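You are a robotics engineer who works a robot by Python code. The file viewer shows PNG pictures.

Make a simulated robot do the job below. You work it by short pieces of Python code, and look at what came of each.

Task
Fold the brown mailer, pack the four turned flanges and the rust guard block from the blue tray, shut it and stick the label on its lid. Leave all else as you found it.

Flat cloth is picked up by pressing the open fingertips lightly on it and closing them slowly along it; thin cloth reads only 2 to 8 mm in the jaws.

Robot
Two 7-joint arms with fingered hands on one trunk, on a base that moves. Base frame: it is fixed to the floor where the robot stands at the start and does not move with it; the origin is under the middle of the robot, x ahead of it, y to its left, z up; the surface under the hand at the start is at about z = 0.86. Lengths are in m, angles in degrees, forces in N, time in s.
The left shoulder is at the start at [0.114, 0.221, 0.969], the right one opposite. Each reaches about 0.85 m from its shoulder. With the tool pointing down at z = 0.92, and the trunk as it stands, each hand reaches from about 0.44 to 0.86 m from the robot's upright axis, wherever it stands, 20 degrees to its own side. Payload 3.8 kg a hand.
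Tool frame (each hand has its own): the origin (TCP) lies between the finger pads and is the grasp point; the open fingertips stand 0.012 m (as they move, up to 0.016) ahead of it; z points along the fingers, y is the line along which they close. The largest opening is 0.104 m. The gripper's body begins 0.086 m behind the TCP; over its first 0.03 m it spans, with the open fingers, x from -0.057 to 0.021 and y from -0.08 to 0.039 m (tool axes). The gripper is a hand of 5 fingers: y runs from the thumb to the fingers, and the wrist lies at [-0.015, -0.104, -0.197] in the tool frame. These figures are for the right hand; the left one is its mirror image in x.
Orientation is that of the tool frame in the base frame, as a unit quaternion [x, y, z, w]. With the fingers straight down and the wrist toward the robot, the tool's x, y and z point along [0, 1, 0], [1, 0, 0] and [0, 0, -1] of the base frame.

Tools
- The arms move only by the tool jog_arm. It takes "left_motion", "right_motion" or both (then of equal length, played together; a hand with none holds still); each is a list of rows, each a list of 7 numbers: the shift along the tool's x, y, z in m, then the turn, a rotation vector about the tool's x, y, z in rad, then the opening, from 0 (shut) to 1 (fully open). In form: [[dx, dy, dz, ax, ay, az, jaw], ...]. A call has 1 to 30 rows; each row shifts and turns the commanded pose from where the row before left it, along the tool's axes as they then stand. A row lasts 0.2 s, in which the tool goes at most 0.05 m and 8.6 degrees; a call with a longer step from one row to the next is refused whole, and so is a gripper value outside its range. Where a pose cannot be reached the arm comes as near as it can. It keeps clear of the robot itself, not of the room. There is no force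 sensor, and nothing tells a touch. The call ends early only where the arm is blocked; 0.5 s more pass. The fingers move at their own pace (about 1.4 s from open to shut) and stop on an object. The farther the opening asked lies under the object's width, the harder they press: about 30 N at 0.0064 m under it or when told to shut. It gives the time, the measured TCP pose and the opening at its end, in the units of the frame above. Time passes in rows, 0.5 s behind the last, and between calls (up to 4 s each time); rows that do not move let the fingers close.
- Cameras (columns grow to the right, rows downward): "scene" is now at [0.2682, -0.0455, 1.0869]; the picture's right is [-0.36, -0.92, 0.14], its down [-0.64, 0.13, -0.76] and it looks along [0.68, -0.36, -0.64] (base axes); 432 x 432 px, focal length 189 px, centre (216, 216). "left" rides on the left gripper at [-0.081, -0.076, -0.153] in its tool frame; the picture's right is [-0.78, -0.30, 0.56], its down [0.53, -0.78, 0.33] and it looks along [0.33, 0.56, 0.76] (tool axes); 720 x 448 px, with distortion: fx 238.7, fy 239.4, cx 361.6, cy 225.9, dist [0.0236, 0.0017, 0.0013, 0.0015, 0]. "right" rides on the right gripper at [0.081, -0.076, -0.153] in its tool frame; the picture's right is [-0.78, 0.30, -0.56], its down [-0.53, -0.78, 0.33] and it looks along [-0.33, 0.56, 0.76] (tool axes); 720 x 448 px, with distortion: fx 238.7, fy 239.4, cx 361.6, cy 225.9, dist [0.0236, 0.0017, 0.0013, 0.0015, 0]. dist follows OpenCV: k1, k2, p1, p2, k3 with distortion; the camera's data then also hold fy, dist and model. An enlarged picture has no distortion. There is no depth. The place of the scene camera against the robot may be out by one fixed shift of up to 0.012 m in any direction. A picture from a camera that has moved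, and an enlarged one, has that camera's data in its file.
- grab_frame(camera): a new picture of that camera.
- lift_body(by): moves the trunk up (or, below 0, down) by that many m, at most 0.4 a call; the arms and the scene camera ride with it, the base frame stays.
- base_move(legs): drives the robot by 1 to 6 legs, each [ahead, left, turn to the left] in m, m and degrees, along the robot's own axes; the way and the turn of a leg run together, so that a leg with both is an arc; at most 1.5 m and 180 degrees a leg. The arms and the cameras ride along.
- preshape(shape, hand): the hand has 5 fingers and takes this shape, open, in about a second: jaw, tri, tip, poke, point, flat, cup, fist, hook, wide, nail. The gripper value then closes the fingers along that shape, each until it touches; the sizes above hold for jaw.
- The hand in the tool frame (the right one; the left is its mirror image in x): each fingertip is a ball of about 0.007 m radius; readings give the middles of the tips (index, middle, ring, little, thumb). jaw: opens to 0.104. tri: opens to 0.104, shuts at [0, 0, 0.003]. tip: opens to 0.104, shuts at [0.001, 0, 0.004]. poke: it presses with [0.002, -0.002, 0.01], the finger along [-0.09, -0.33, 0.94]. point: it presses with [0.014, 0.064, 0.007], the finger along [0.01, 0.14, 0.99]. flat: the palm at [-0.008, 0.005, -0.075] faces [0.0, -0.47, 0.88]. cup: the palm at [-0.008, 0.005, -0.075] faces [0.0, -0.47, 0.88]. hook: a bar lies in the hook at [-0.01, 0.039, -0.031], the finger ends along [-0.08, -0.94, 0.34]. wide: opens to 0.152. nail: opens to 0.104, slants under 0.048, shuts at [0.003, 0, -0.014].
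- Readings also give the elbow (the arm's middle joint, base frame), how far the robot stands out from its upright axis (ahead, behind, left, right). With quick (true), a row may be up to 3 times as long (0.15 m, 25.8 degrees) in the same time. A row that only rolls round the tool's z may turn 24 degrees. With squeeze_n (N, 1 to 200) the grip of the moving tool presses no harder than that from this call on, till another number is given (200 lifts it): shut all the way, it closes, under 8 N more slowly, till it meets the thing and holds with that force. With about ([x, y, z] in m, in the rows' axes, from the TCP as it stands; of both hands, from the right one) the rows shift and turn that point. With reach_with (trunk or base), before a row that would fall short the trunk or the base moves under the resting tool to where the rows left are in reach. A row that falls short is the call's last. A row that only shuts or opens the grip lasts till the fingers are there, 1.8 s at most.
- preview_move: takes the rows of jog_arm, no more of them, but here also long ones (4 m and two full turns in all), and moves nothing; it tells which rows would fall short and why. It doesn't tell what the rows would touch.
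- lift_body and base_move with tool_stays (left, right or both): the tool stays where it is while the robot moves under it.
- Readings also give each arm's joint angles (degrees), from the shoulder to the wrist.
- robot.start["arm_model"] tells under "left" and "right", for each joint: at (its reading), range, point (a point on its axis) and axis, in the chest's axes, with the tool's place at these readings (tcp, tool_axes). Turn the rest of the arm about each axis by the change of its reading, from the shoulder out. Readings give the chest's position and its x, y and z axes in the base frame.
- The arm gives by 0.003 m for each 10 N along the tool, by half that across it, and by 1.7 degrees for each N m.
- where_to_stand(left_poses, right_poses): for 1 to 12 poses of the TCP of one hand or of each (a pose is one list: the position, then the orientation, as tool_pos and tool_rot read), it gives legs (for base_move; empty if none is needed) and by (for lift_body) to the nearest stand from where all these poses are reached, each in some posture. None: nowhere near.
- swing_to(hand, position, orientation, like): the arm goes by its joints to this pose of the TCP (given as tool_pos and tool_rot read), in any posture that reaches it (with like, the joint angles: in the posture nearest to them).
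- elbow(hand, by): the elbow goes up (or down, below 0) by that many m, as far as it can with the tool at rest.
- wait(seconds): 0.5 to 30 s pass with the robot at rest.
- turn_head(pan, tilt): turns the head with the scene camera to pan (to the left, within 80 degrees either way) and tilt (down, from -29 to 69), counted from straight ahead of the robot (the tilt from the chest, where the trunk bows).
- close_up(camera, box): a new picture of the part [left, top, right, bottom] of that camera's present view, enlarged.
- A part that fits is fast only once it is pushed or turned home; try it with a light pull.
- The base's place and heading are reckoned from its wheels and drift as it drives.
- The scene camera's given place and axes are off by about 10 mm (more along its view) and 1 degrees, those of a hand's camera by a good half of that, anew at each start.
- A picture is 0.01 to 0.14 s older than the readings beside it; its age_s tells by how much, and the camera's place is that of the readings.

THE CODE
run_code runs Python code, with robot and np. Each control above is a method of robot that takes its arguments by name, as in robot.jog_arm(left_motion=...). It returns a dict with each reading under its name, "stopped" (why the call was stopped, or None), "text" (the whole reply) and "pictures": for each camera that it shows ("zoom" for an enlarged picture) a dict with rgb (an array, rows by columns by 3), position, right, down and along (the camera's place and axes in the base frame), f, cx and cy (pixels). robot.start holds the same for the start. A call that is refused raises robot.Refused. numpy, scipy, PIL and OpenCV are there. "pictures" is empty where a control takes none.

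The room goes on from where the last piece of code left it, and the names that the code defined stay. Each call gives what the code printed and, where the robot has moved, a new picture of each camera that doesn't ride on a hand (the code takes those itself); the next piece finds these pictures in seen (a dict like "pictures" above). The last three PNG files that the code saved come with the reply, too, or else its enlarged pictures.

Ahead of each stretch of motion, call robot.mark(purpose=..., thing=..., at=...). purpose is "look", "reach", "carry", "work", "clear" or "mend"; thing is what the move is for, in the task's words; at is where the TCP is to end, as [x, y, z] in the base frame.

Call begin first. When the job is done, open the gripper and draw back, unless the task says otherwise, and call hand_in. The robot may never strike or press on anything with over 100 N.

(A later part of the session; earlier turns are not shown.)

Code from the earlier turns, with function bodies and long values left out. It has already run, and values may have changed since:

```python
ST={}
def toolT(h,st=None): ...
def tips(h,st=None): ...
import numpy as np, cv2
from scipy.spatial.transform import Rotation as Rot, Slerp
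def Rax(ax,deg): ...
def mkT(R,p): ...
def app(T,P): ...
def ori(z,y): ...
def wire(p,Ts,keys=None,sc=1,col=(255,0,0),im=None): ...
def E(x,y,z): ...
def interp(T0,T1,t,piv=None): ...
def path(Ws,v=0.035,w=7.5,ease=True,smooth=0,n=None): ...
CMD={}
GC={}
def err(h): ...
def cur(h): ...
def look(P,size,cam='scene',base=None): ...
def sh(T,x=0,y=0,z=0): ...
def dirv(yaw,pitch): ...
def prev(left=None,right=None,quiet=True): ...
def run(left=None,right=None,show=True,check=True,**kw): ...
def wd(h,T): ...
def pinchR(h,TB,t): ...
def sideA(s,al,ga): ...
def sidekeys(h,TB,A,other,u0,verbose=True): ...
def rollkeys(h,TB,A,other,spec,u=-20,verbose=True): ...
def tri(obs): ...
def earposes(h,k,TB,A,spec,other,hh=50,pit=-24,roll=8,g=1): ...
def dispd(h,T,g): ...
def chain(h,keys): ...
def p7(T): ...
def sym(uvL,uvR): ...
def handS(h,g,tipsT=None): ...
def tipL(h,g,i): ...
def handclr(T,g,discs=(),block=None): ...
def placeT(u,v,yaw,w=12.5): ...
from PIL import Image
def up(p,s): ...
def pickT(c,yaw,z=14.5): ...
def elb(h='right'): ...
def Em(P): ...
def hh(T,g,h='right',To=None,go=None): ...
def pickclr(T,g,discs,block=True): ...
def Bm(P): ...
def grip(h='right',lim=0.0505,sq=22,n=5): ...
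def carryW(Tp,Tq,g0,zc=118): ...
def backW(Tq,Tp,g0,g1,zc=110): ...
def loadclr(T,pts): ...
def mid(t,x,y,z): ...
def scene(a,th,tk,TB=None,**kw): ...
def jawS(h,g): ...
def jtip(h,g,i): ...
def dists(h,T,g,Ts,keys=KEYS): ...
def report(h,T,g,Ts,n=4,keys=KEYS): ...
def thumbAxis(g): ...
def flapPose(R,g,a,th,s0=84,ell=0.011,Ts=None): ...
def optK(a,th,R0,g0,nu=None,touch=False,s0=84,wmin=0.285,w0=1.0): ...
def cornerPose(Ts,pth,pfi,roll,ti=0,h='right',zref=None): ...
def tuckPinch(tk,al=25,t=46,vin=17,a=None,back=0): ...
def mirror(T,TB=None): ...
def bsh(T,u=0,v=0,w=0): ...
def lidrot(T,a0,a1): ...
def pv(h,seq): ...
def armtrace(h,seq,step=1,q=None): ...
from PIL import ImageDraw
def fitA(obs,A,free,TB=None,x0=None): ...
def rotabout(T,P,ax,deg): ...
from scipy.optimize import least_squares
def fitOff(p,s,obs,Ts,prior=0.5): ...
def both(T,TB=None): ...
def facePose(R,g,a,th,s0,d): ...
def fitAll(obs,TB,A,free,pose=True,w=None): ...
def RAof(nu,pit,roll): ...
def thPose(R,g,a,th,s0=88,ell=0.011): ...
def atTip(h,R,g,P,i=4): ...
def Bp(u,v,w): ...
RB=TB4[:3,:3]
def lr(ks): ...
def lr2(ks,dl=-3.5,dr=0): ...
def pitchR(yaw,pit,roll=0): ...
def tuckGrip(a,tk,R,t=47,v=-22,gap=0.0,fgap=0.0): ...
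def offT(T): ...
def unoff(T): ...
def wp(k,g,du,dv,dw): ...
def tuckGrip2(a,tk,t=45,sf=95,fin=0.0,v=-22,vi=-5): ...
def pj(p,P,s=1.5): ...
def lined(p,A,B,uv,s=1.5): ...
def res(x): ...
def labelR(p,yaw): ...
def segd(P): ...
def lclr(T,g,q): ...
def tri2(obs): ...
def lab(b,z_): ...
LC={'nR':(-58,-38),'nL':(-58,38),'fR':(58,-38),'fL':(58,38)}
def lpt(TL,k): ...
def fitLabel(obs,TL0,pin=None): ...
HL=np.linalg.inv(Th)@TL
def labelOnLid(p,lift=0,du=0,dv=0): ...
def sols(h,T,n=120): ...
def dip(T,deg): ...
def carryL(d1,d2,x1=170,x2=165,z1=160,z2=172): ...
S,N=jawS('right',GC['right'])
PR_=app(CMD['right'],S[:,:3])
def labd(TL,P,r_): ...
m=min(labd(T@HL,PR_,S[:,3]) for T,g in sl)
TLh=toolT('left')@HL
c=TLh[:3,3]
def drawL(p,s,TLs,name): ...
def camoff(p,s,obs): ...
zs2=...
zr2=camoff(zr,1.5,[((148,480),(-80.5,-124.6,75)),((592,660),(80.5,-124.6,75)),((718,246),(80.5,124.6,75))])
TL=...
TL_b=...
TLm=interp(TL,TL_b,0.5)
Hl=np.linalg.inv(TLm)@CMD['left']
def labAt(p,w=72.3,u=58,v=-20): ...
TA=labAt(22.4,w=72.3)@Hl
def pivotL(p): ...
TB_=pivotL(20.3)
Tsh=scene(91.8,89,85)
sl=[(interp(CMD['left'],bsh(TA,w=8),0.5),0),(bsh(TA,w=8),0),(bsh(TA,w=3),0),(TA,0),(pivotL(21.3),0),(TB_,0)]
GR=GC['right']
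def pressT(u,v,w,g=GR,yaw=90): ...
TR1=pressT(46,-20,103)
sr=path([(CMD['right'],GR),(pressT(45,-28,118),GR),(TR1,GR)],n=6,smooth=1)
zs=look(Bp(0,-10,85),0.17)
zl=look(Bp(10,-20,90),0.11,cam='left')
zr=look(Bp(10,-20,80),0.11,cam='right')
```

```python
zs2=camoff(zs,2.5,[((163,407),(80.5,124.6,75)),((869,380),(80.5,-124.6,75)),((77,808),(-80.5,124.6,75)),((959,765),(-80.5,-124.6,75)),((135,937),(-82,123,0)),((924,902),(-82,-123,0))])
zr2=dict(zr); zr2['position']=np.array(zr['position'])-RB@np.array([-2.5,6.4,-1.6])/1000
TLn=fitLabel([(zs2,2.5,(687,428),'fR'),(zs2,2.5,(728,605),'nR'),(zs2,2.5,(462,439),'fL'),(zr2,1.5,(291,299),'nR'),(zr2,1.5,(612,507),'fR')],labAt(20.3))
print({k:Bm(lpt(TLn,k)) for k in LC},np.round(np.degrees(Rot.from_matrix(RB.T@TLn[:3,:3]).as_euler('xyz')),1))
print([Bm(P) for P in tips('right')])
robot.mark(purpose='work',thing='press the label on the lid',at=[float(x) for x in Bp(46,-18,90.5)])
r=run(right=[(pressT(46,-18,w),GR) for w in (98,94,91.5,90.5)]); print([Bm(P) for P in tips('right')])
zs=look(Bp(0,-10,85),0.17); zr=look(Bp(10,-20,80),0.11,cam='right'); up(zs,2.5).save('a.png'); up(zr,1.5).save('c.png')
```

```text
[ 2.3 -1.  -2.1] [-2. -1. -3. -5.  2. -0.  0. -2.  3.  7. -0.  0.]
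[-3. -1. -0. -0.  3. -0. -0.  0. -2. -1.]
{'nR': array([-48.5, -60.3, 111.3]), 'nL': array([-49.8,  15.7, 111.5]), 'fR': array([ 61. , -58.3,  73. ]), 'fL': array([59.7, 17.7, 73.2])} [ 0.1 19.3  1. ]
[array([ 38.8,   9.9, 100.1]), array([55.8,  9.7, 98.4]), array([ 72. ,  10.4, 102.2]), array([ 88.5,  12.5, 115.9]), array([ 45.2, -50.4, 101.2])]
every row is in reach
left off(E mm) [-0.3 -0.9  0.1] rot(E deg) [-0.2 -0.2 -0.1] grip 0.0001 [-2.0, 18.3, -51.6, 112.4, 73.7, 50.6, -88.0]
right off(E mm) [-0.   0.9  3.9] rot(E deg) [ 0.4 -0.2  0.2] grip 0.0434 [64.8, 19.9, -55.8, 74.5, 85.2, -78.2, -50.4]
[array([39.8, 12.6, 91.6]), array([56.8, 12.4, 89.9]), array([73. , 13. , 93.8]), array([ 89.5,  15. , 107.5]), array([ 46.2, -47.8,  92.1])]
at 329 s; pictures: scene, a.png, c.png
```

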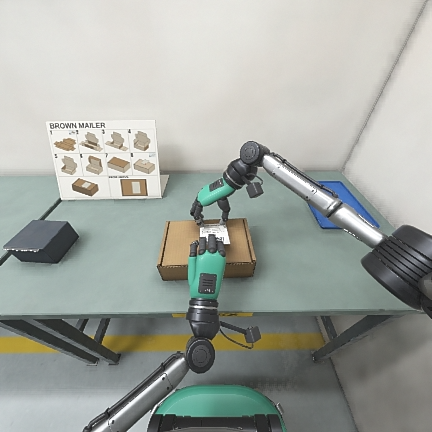

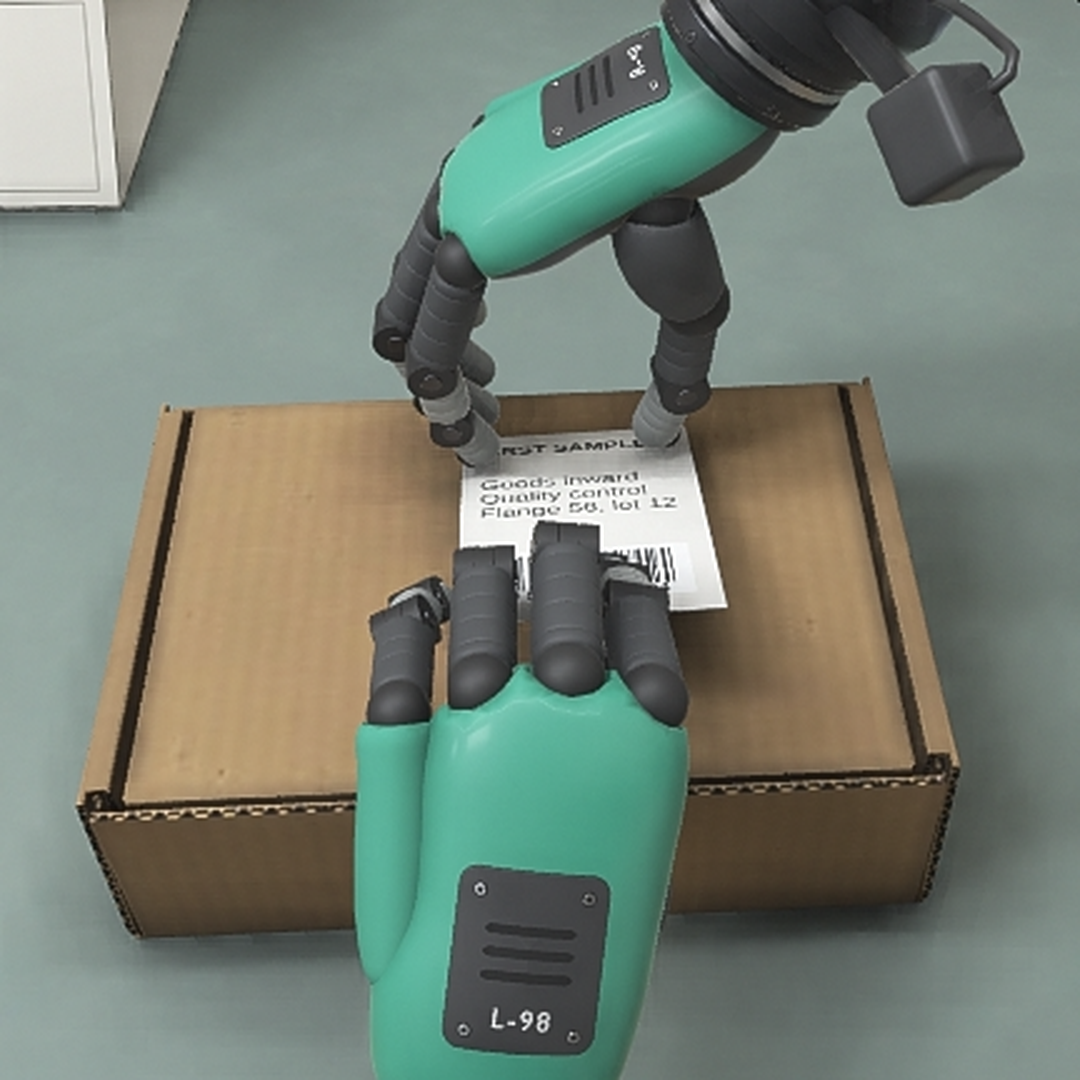

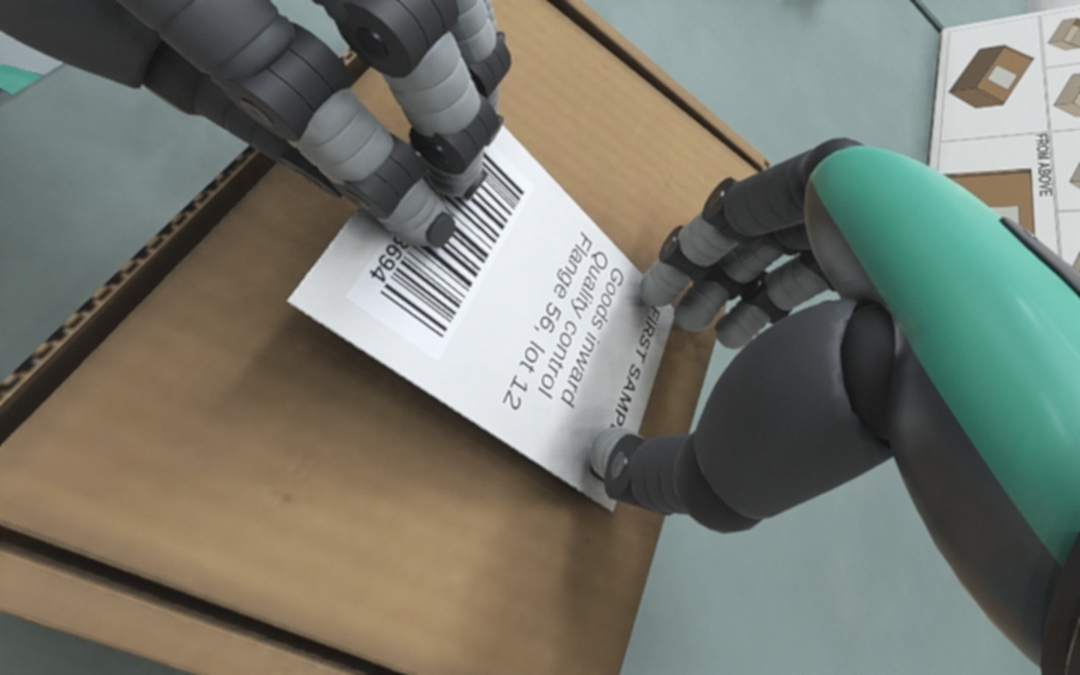

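```python
T0=CMD['left']
sl=[(T0,0.14),(bsh(T0,u=-1),0.16),(bsh(T0,u=-6),0.16),(bsh(T0,u=-14),0.16),(bsh(T0,u=-26,w=1),0.16),(bsh(T0,u=-40,w=4),0.16),(bsh(T0,u=-46,w=8),0.16)]
sr=[(pressT(46,-18,w),GR) for w in (90.3,89.6,89,87.5,86,85.3,85)]
robot.mark(purpose='clear',thing='label',at=[float(x) for x in sl[-1][0][:3,3]])
r=run(left=sl,right=sr); print([Bm(P) for P in tips('right')])
zs=look(Bp(0,-10,85),0.17); zr=look(Bp(0,-20,75),0.12,cam='right'); up(zs,2.5).save('a.png'); up(zr,1.5).save('c.png')
```

```text
every row is in reach
left off(E mm) [-0.9 -0.4  0.2] rot(E deg) [-0.2 -0.2 -0.1] grip 0.0156 [-7.3, 20.9, -55.2, 118.2, 70.8, 54.0, -90.4]
right off(E mm) [ 0.2 -0.3  3. ] rot(E deg) [-0.1 -0.4  0.1] grip 0.0451 [64.4, 19.8, -56.1, 74.1, 84.7, -77.9, -50.8]
[array([40.3, 10.7, 84.2]), array([57.4, 10.2, 84.5]), array([73.2, 11.7, 87.2]), array([ 89.7,  13.8, 101. ]), array([ 46.4, -49. ,  85.9])]
at 331 s; pictures: scene, a.png, c.png
```

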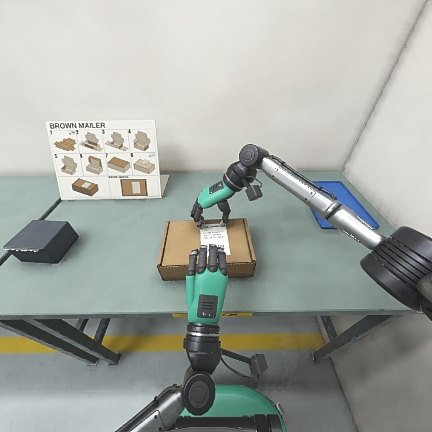

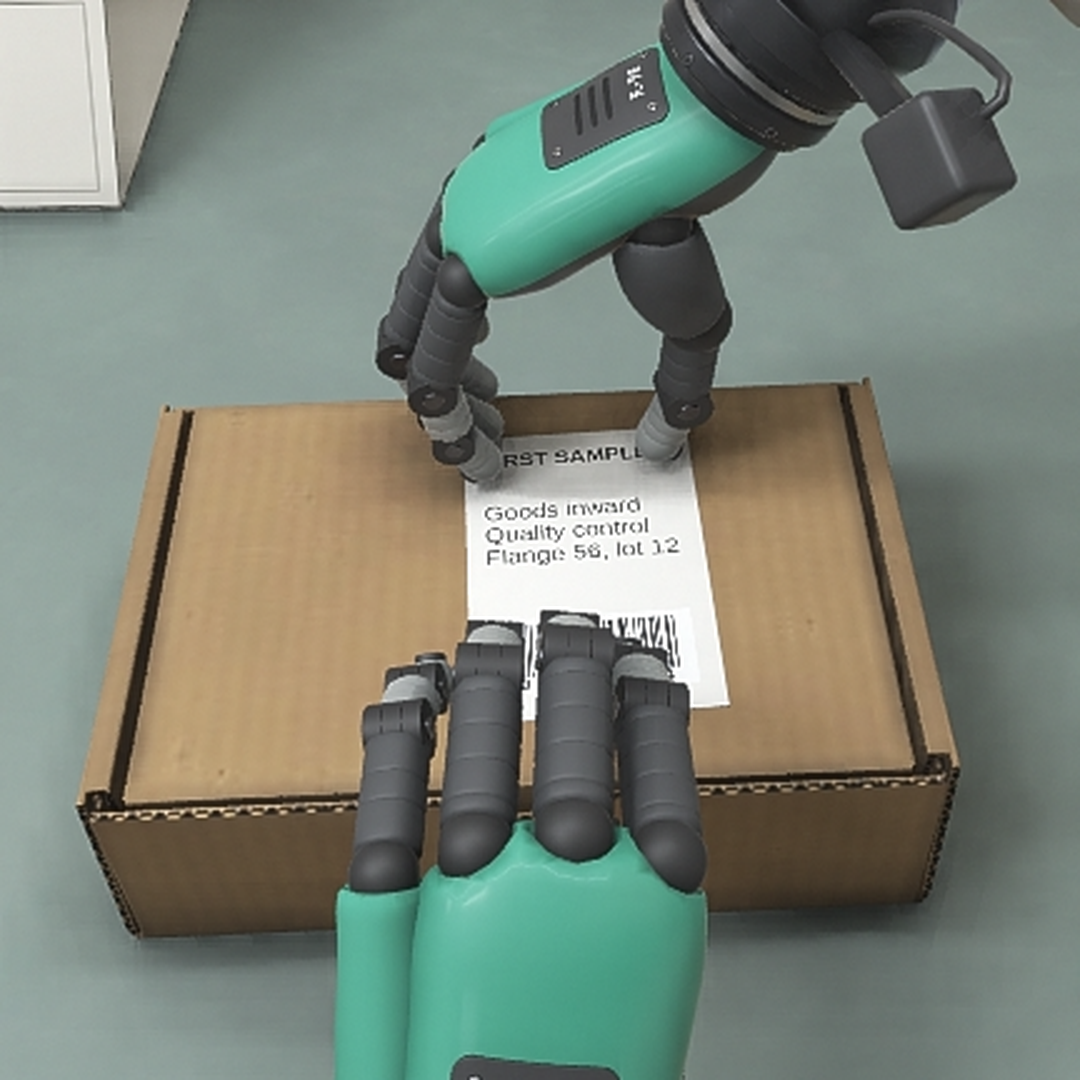

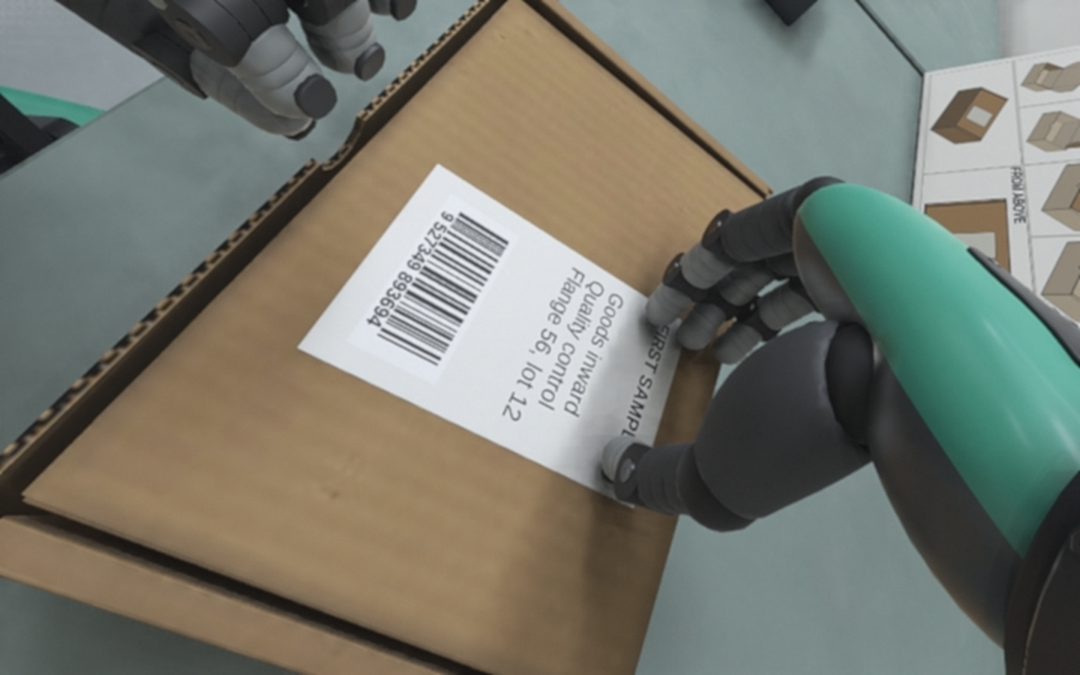

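```python
T0=CMD['left']; TRest=mkT(ori(dirv(-22,-32),[0,0,1]),E(150,250,175))
W=[(T0,0.16),(mkT(interp(T0,TRest,0.2)[:3,:3],E(95,40,155)),0.3),(mkT(interp(T0,TRest,0.65)[:3,:3],E(135,150,172)),0.6),(TRest,0.85)]
sl=path(W,v=0.04,smooth=2); q=np.array(ST['left_joint angles'],float)
for T,g in sl: q,s=lclr(T,g,q); print(s,round(wd('left',T),3),hh(T,g,'left')[0])
def wlid(u): return 85.0-(46-u)*0.024
n=len(sl); us=[46]*(n-3)+[43,38,32]
sr=[(pressT(u,-18.5,wlid(u)),GR) for u in us]
assert prev(left=sl,right=sr)
robot.mark(purpose='work',thing='smooth the label',at=[float(x) for x in Bp(-44,-19,83)])
r=run(left=sl,right=sr,check=False); print([Bm(P) for P in tips('right')])
zs=look(Bp(0,-10,85),0.17); zr=look(Bp(0,-20,75),0.12,cam='right'); up(zs,2.5).save('a.png'); up(zr,1.5).save('c.png')
```

```text
th1:96 fore 120 disp 410 box F/thT:29 tab  elbow [-320  298   86] wrist [-138   23   91] q[ -8  24 -53 122  75  51 -91] 0.353 95
th1:111 fore 125 disp 382 box lid/thT:39 ta elbow [-323  327   98] wrist [-127   63  112] q[-10  29 -47 129  82  47 -92] 0.323 82
th2:120 fore 128 disp 346 box lid/th2:44 ta elbow [-323  360  116] wrist [-115  104  129] q[-11  36 -40 133  91  43 -91] 0.301 75
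thT:124 fore 132 disp 308 box lid/thT:48 ta elbow [-320  394  142] wrist [-102  147  145] q[-13  44 -32 137  99  39 -88] 0.285 83
thT:126 fore 137 disp 272 box oL/thT:50 tab elbow [-317  428  176] wrist [-90 190 158] q[-16  53 -23 138 106  36 -81] 0.278 102
thT:126 fore 141 disp 235 box oL/thT:64 tab elbow [-315  457  219] wrist [-77 234 169] q[-22  62 -13 138 108  34 -69] 0.281 128
thT:126 fore 146 disp 201 box oL/thT:90 tab elbow [-316  477  262] wrist [-65 279 179] q[-33  70   2 135 104  30 -53] 0.292 158
thT:124 fore 150 disp 169 box oL/thT:121 ta elbow [-330  480  280] wrist [-55 324 187] q[-45  70  19 132  93  24 -34] 0.31 191
thT:123 fore 152 disp 156 box oL/thT:138 ta elbow [-336  480  284] wrist [-50 347 191] q[-49  69  25 129  83  21 -22] 0.321 207
every row is in reach
left off(E mm) [-1.1  0.5  0.7] rot(E deg) [ 0.2 -0.   0. ] grip 0.0869 [-48.0, 68.1, 24.7, 129.5, 82.1, 19.1, -21.4]
right off(E mm) [0.4 0.2 2.7] rot(E deg) [ 0.3 -0.4  0.1] grip 0.0444 [63.6, 22.5, -57.3, 79.2, 85.4, -76.4, -48.4]
[array([26.8, 11.2, 82.6]), array([43.8, 10.6, 83.1]), array([59.5, 11.7, 86.8]), array([ 76. ,  13.7, 100.7]), array([ 32.6, -49. ,  85.2])]
at 334 s; pictures: scene, a.png, c.png
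```

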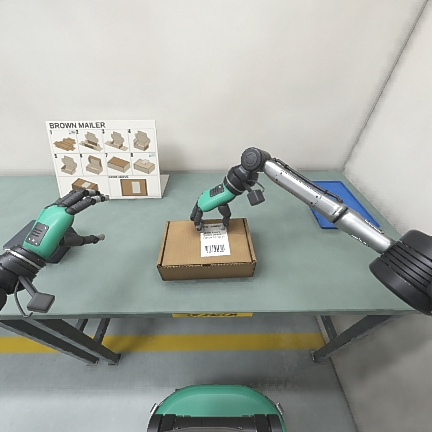

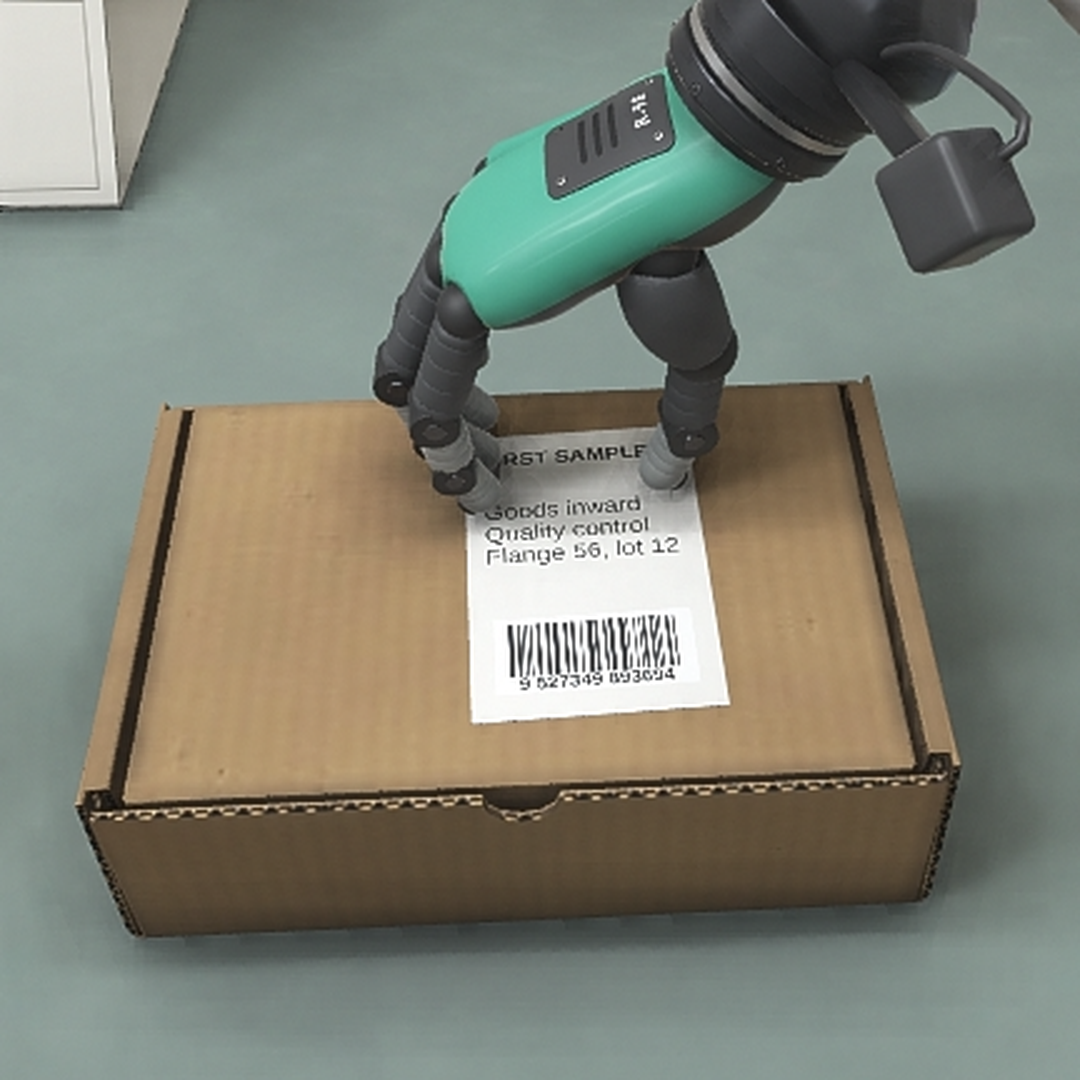

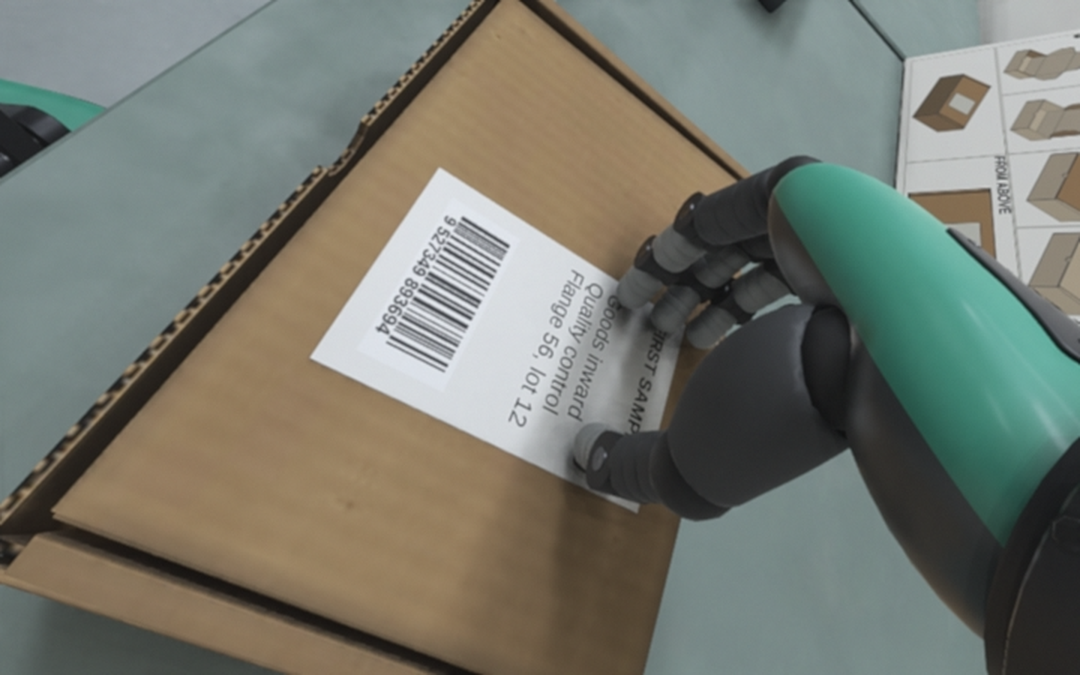

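```python
def strokeT(u,v,w): return mkT(RB@Rax([1,0,0],1.2)@RB.T@pitchR(90,0),Bp(u,v,w))
T=strokeT(0,-21,84); print([Bm(app(T,jtip('right',GR,i))) for i in (0,4)])
ks=[(strokeT(u,-21.5,wlid(u)-0.4),GR) for u in (26,14,0,-14,-28,-39,-44)]
ks+=[(strokeT(-44,-21,wlid(-44)),g) for g in (0.3,0.2,0.14)]
ks+=[(strokeT(u,-21,wlid(u)-0.4),0.14) for u in (-39,-27,-12,3,18,32,41)]
r=run(right=ks); print([Bm(P) for P in tips('right')])
zs=look(Bp(0,-10,85),0.17); up(zs,2.5).save('a.png')
```

```text
[array([-6. ,  7.7, 81. ]), array([  0. , -50.4,  80.8])]
every row is in reach
left off(E mm) [-1.7  0.7  0.8] rot(E deg) [ 0.2 -0.2  0.1] grip 0.0886 [-47.8, 67.8, 24.4, 129.6, 82.4, 19.1, -21.9]
right off(E mm) [-1.   1.2  3.7] rot(E deg) [-0.3 -0.  -0. ] grip 0.0164 [63.5, 21.3, -55.8, 76.3, 85.6, -77.3, -50.3]
[array([34.7, -5.5, 84.3]), array([50.4, -6.2, 84. ]), array([66.8, -4.6, 88.3]), array([ 83. ,  -3.4, 101. ]), array([ 40.8, -36.9,  85.1])]
at 339 s; pictures: scene, a.png
```

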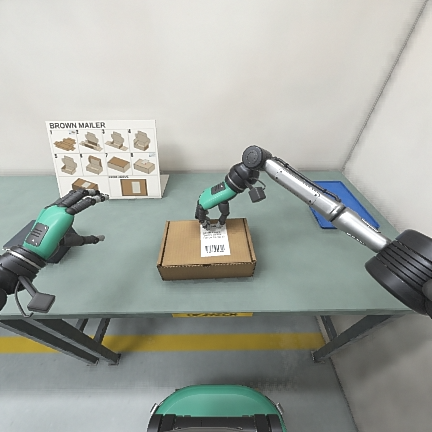

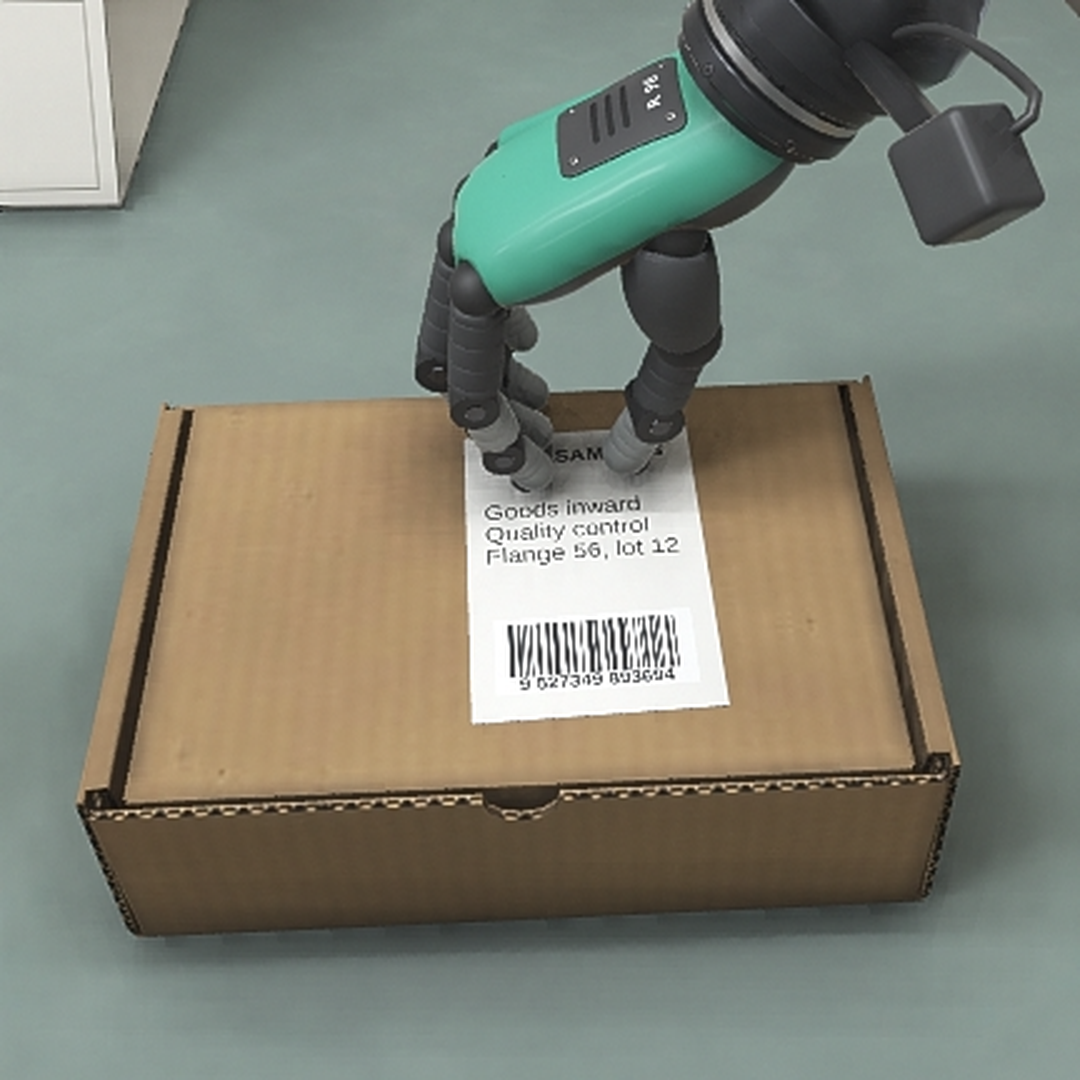

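```python
T0=CMD['right'].copy()
Tend=mkT(T0[:3,:3],E(200,-230,190))
print(Em(T0[:3,3]), GC)
robot.mark(purpose='clear',thing='label on the mailer lid',at=[float(x) for x in Tend[:3,3]])
r=run(right=path([cur('right'),(sh(T0,z=35),0.3),(Tend,0.9)],v=0.04,smooth=1))
print(err('right'), elb('right'))
z=look(Bp(0,-10,85),0.17)
up(z,2.5).save('a.png')
```

```text
[204.5 -16.8  86.1] {'left': np.float64(0.8499999999999999), 'right': 0.14}
every row is in reach
left off(E mm) [-1.   0.8  0.4] rot(E deg) [ 0.2 -0.2  0.1] grip 0.0886 [-47.8, 68.0, 24.3, 129.5, 82.3, 19.3, -21.9]
right off(E mm) [0.5 2.8 1.3] rot(E deg) [-0.1 -0.2  0.1] grip 0.0941 [66.7, 44.8, -43.4, 80.6, 100.7, -94.9, -61.5]
right off(E mm) [0.5 2.8 1.3] rot(E deg) [-0.1 -0.2  0.1] [ -76. -432.  277.]
at 341 s; pictures: scene, a.png
```

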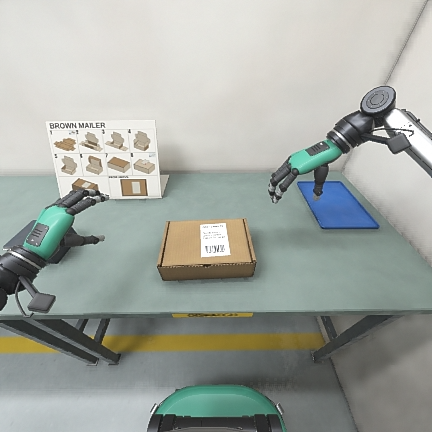

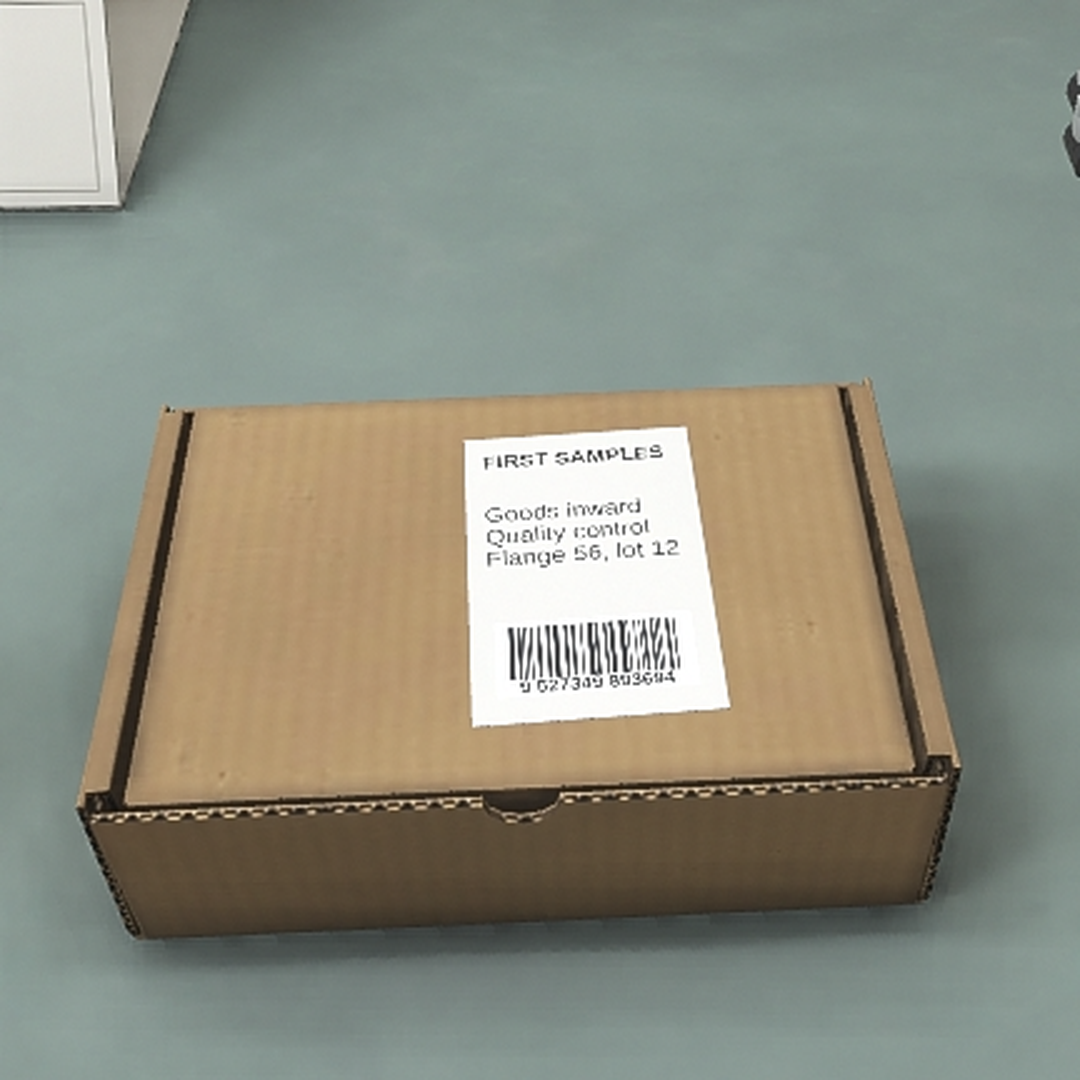

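```python
from PIL import Image
a=robot.grab_frame(camera='right')['pictures']['right']['rgb']
b=robot.grab_frame(camera='left')['pictures']['left']['rgb']
Image.fromarray(np.vstack([a,b]).astype('uint8')).save('a.png')
z=robot.close_up(camera='scene',box=[270,130,410,270])['pictures']['zoom']['rgb']
Image.fromarray(z.astype('uint8')).resize((700,700)).save('b.png')
z=robot.close_up(camera='scene',box=[0,110,180,290])['pictures']['zoom']['rgb']
Image.fromarray(z.astype('uint8')).resize((900,900)).save('c.png')
```

```text
at 341 s; pictures: a.png, b.png, c.png
```

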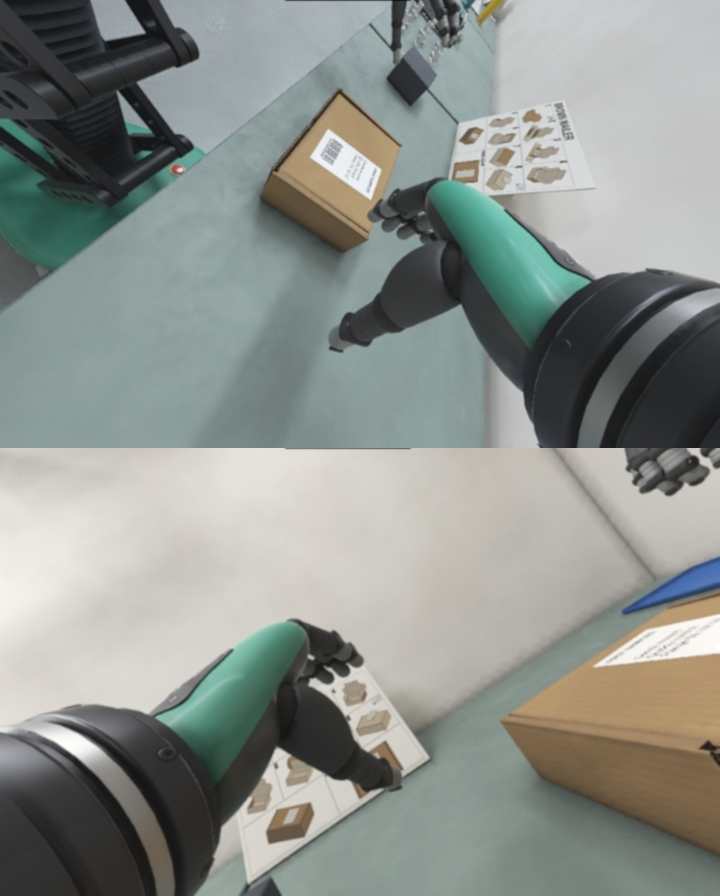

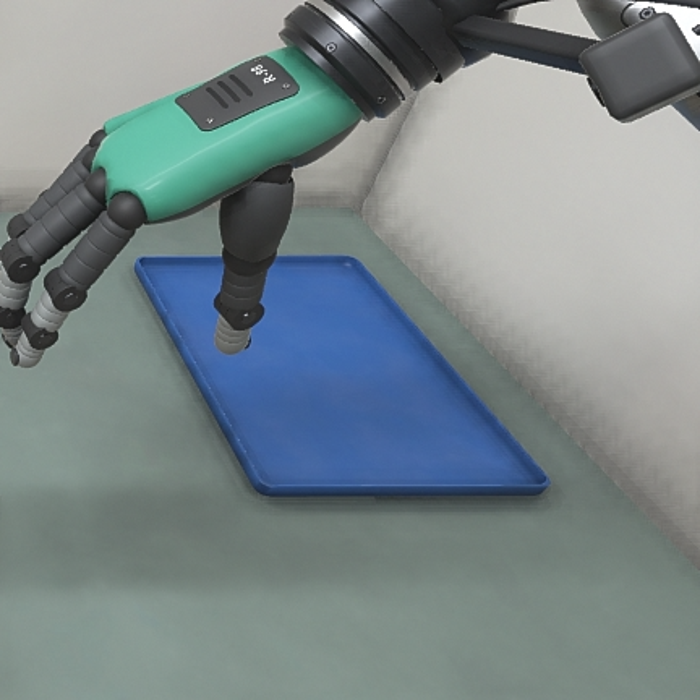

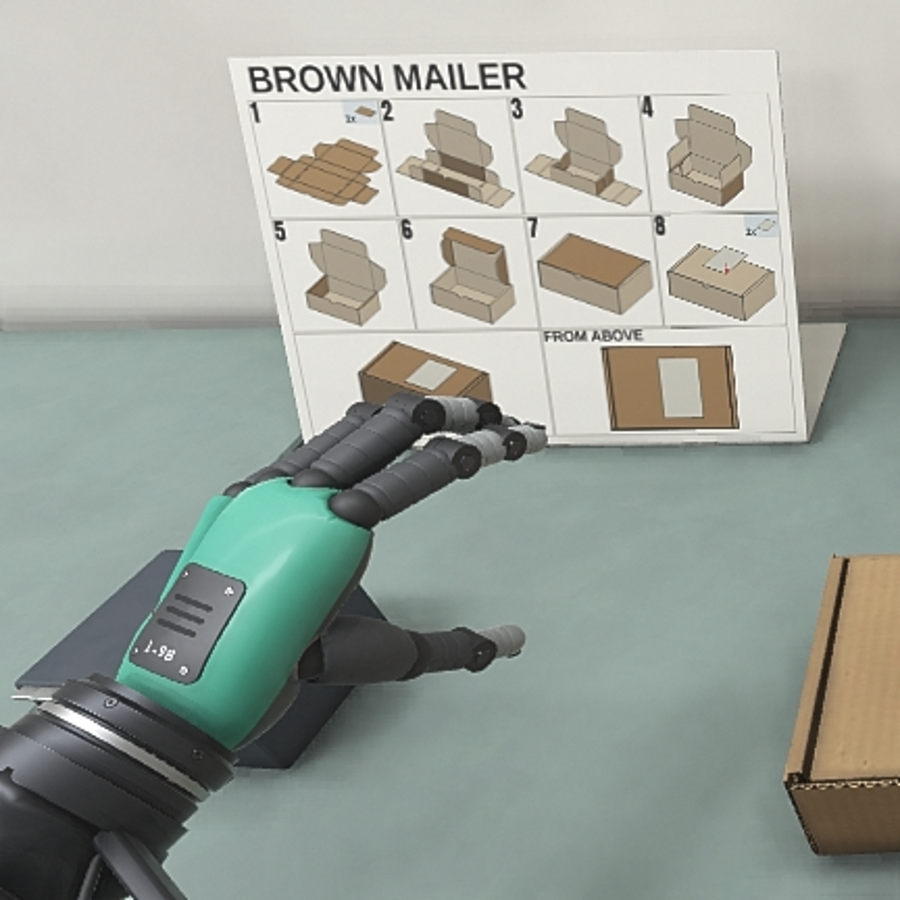

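Request:
hand_in()

```text
Handed in.
```

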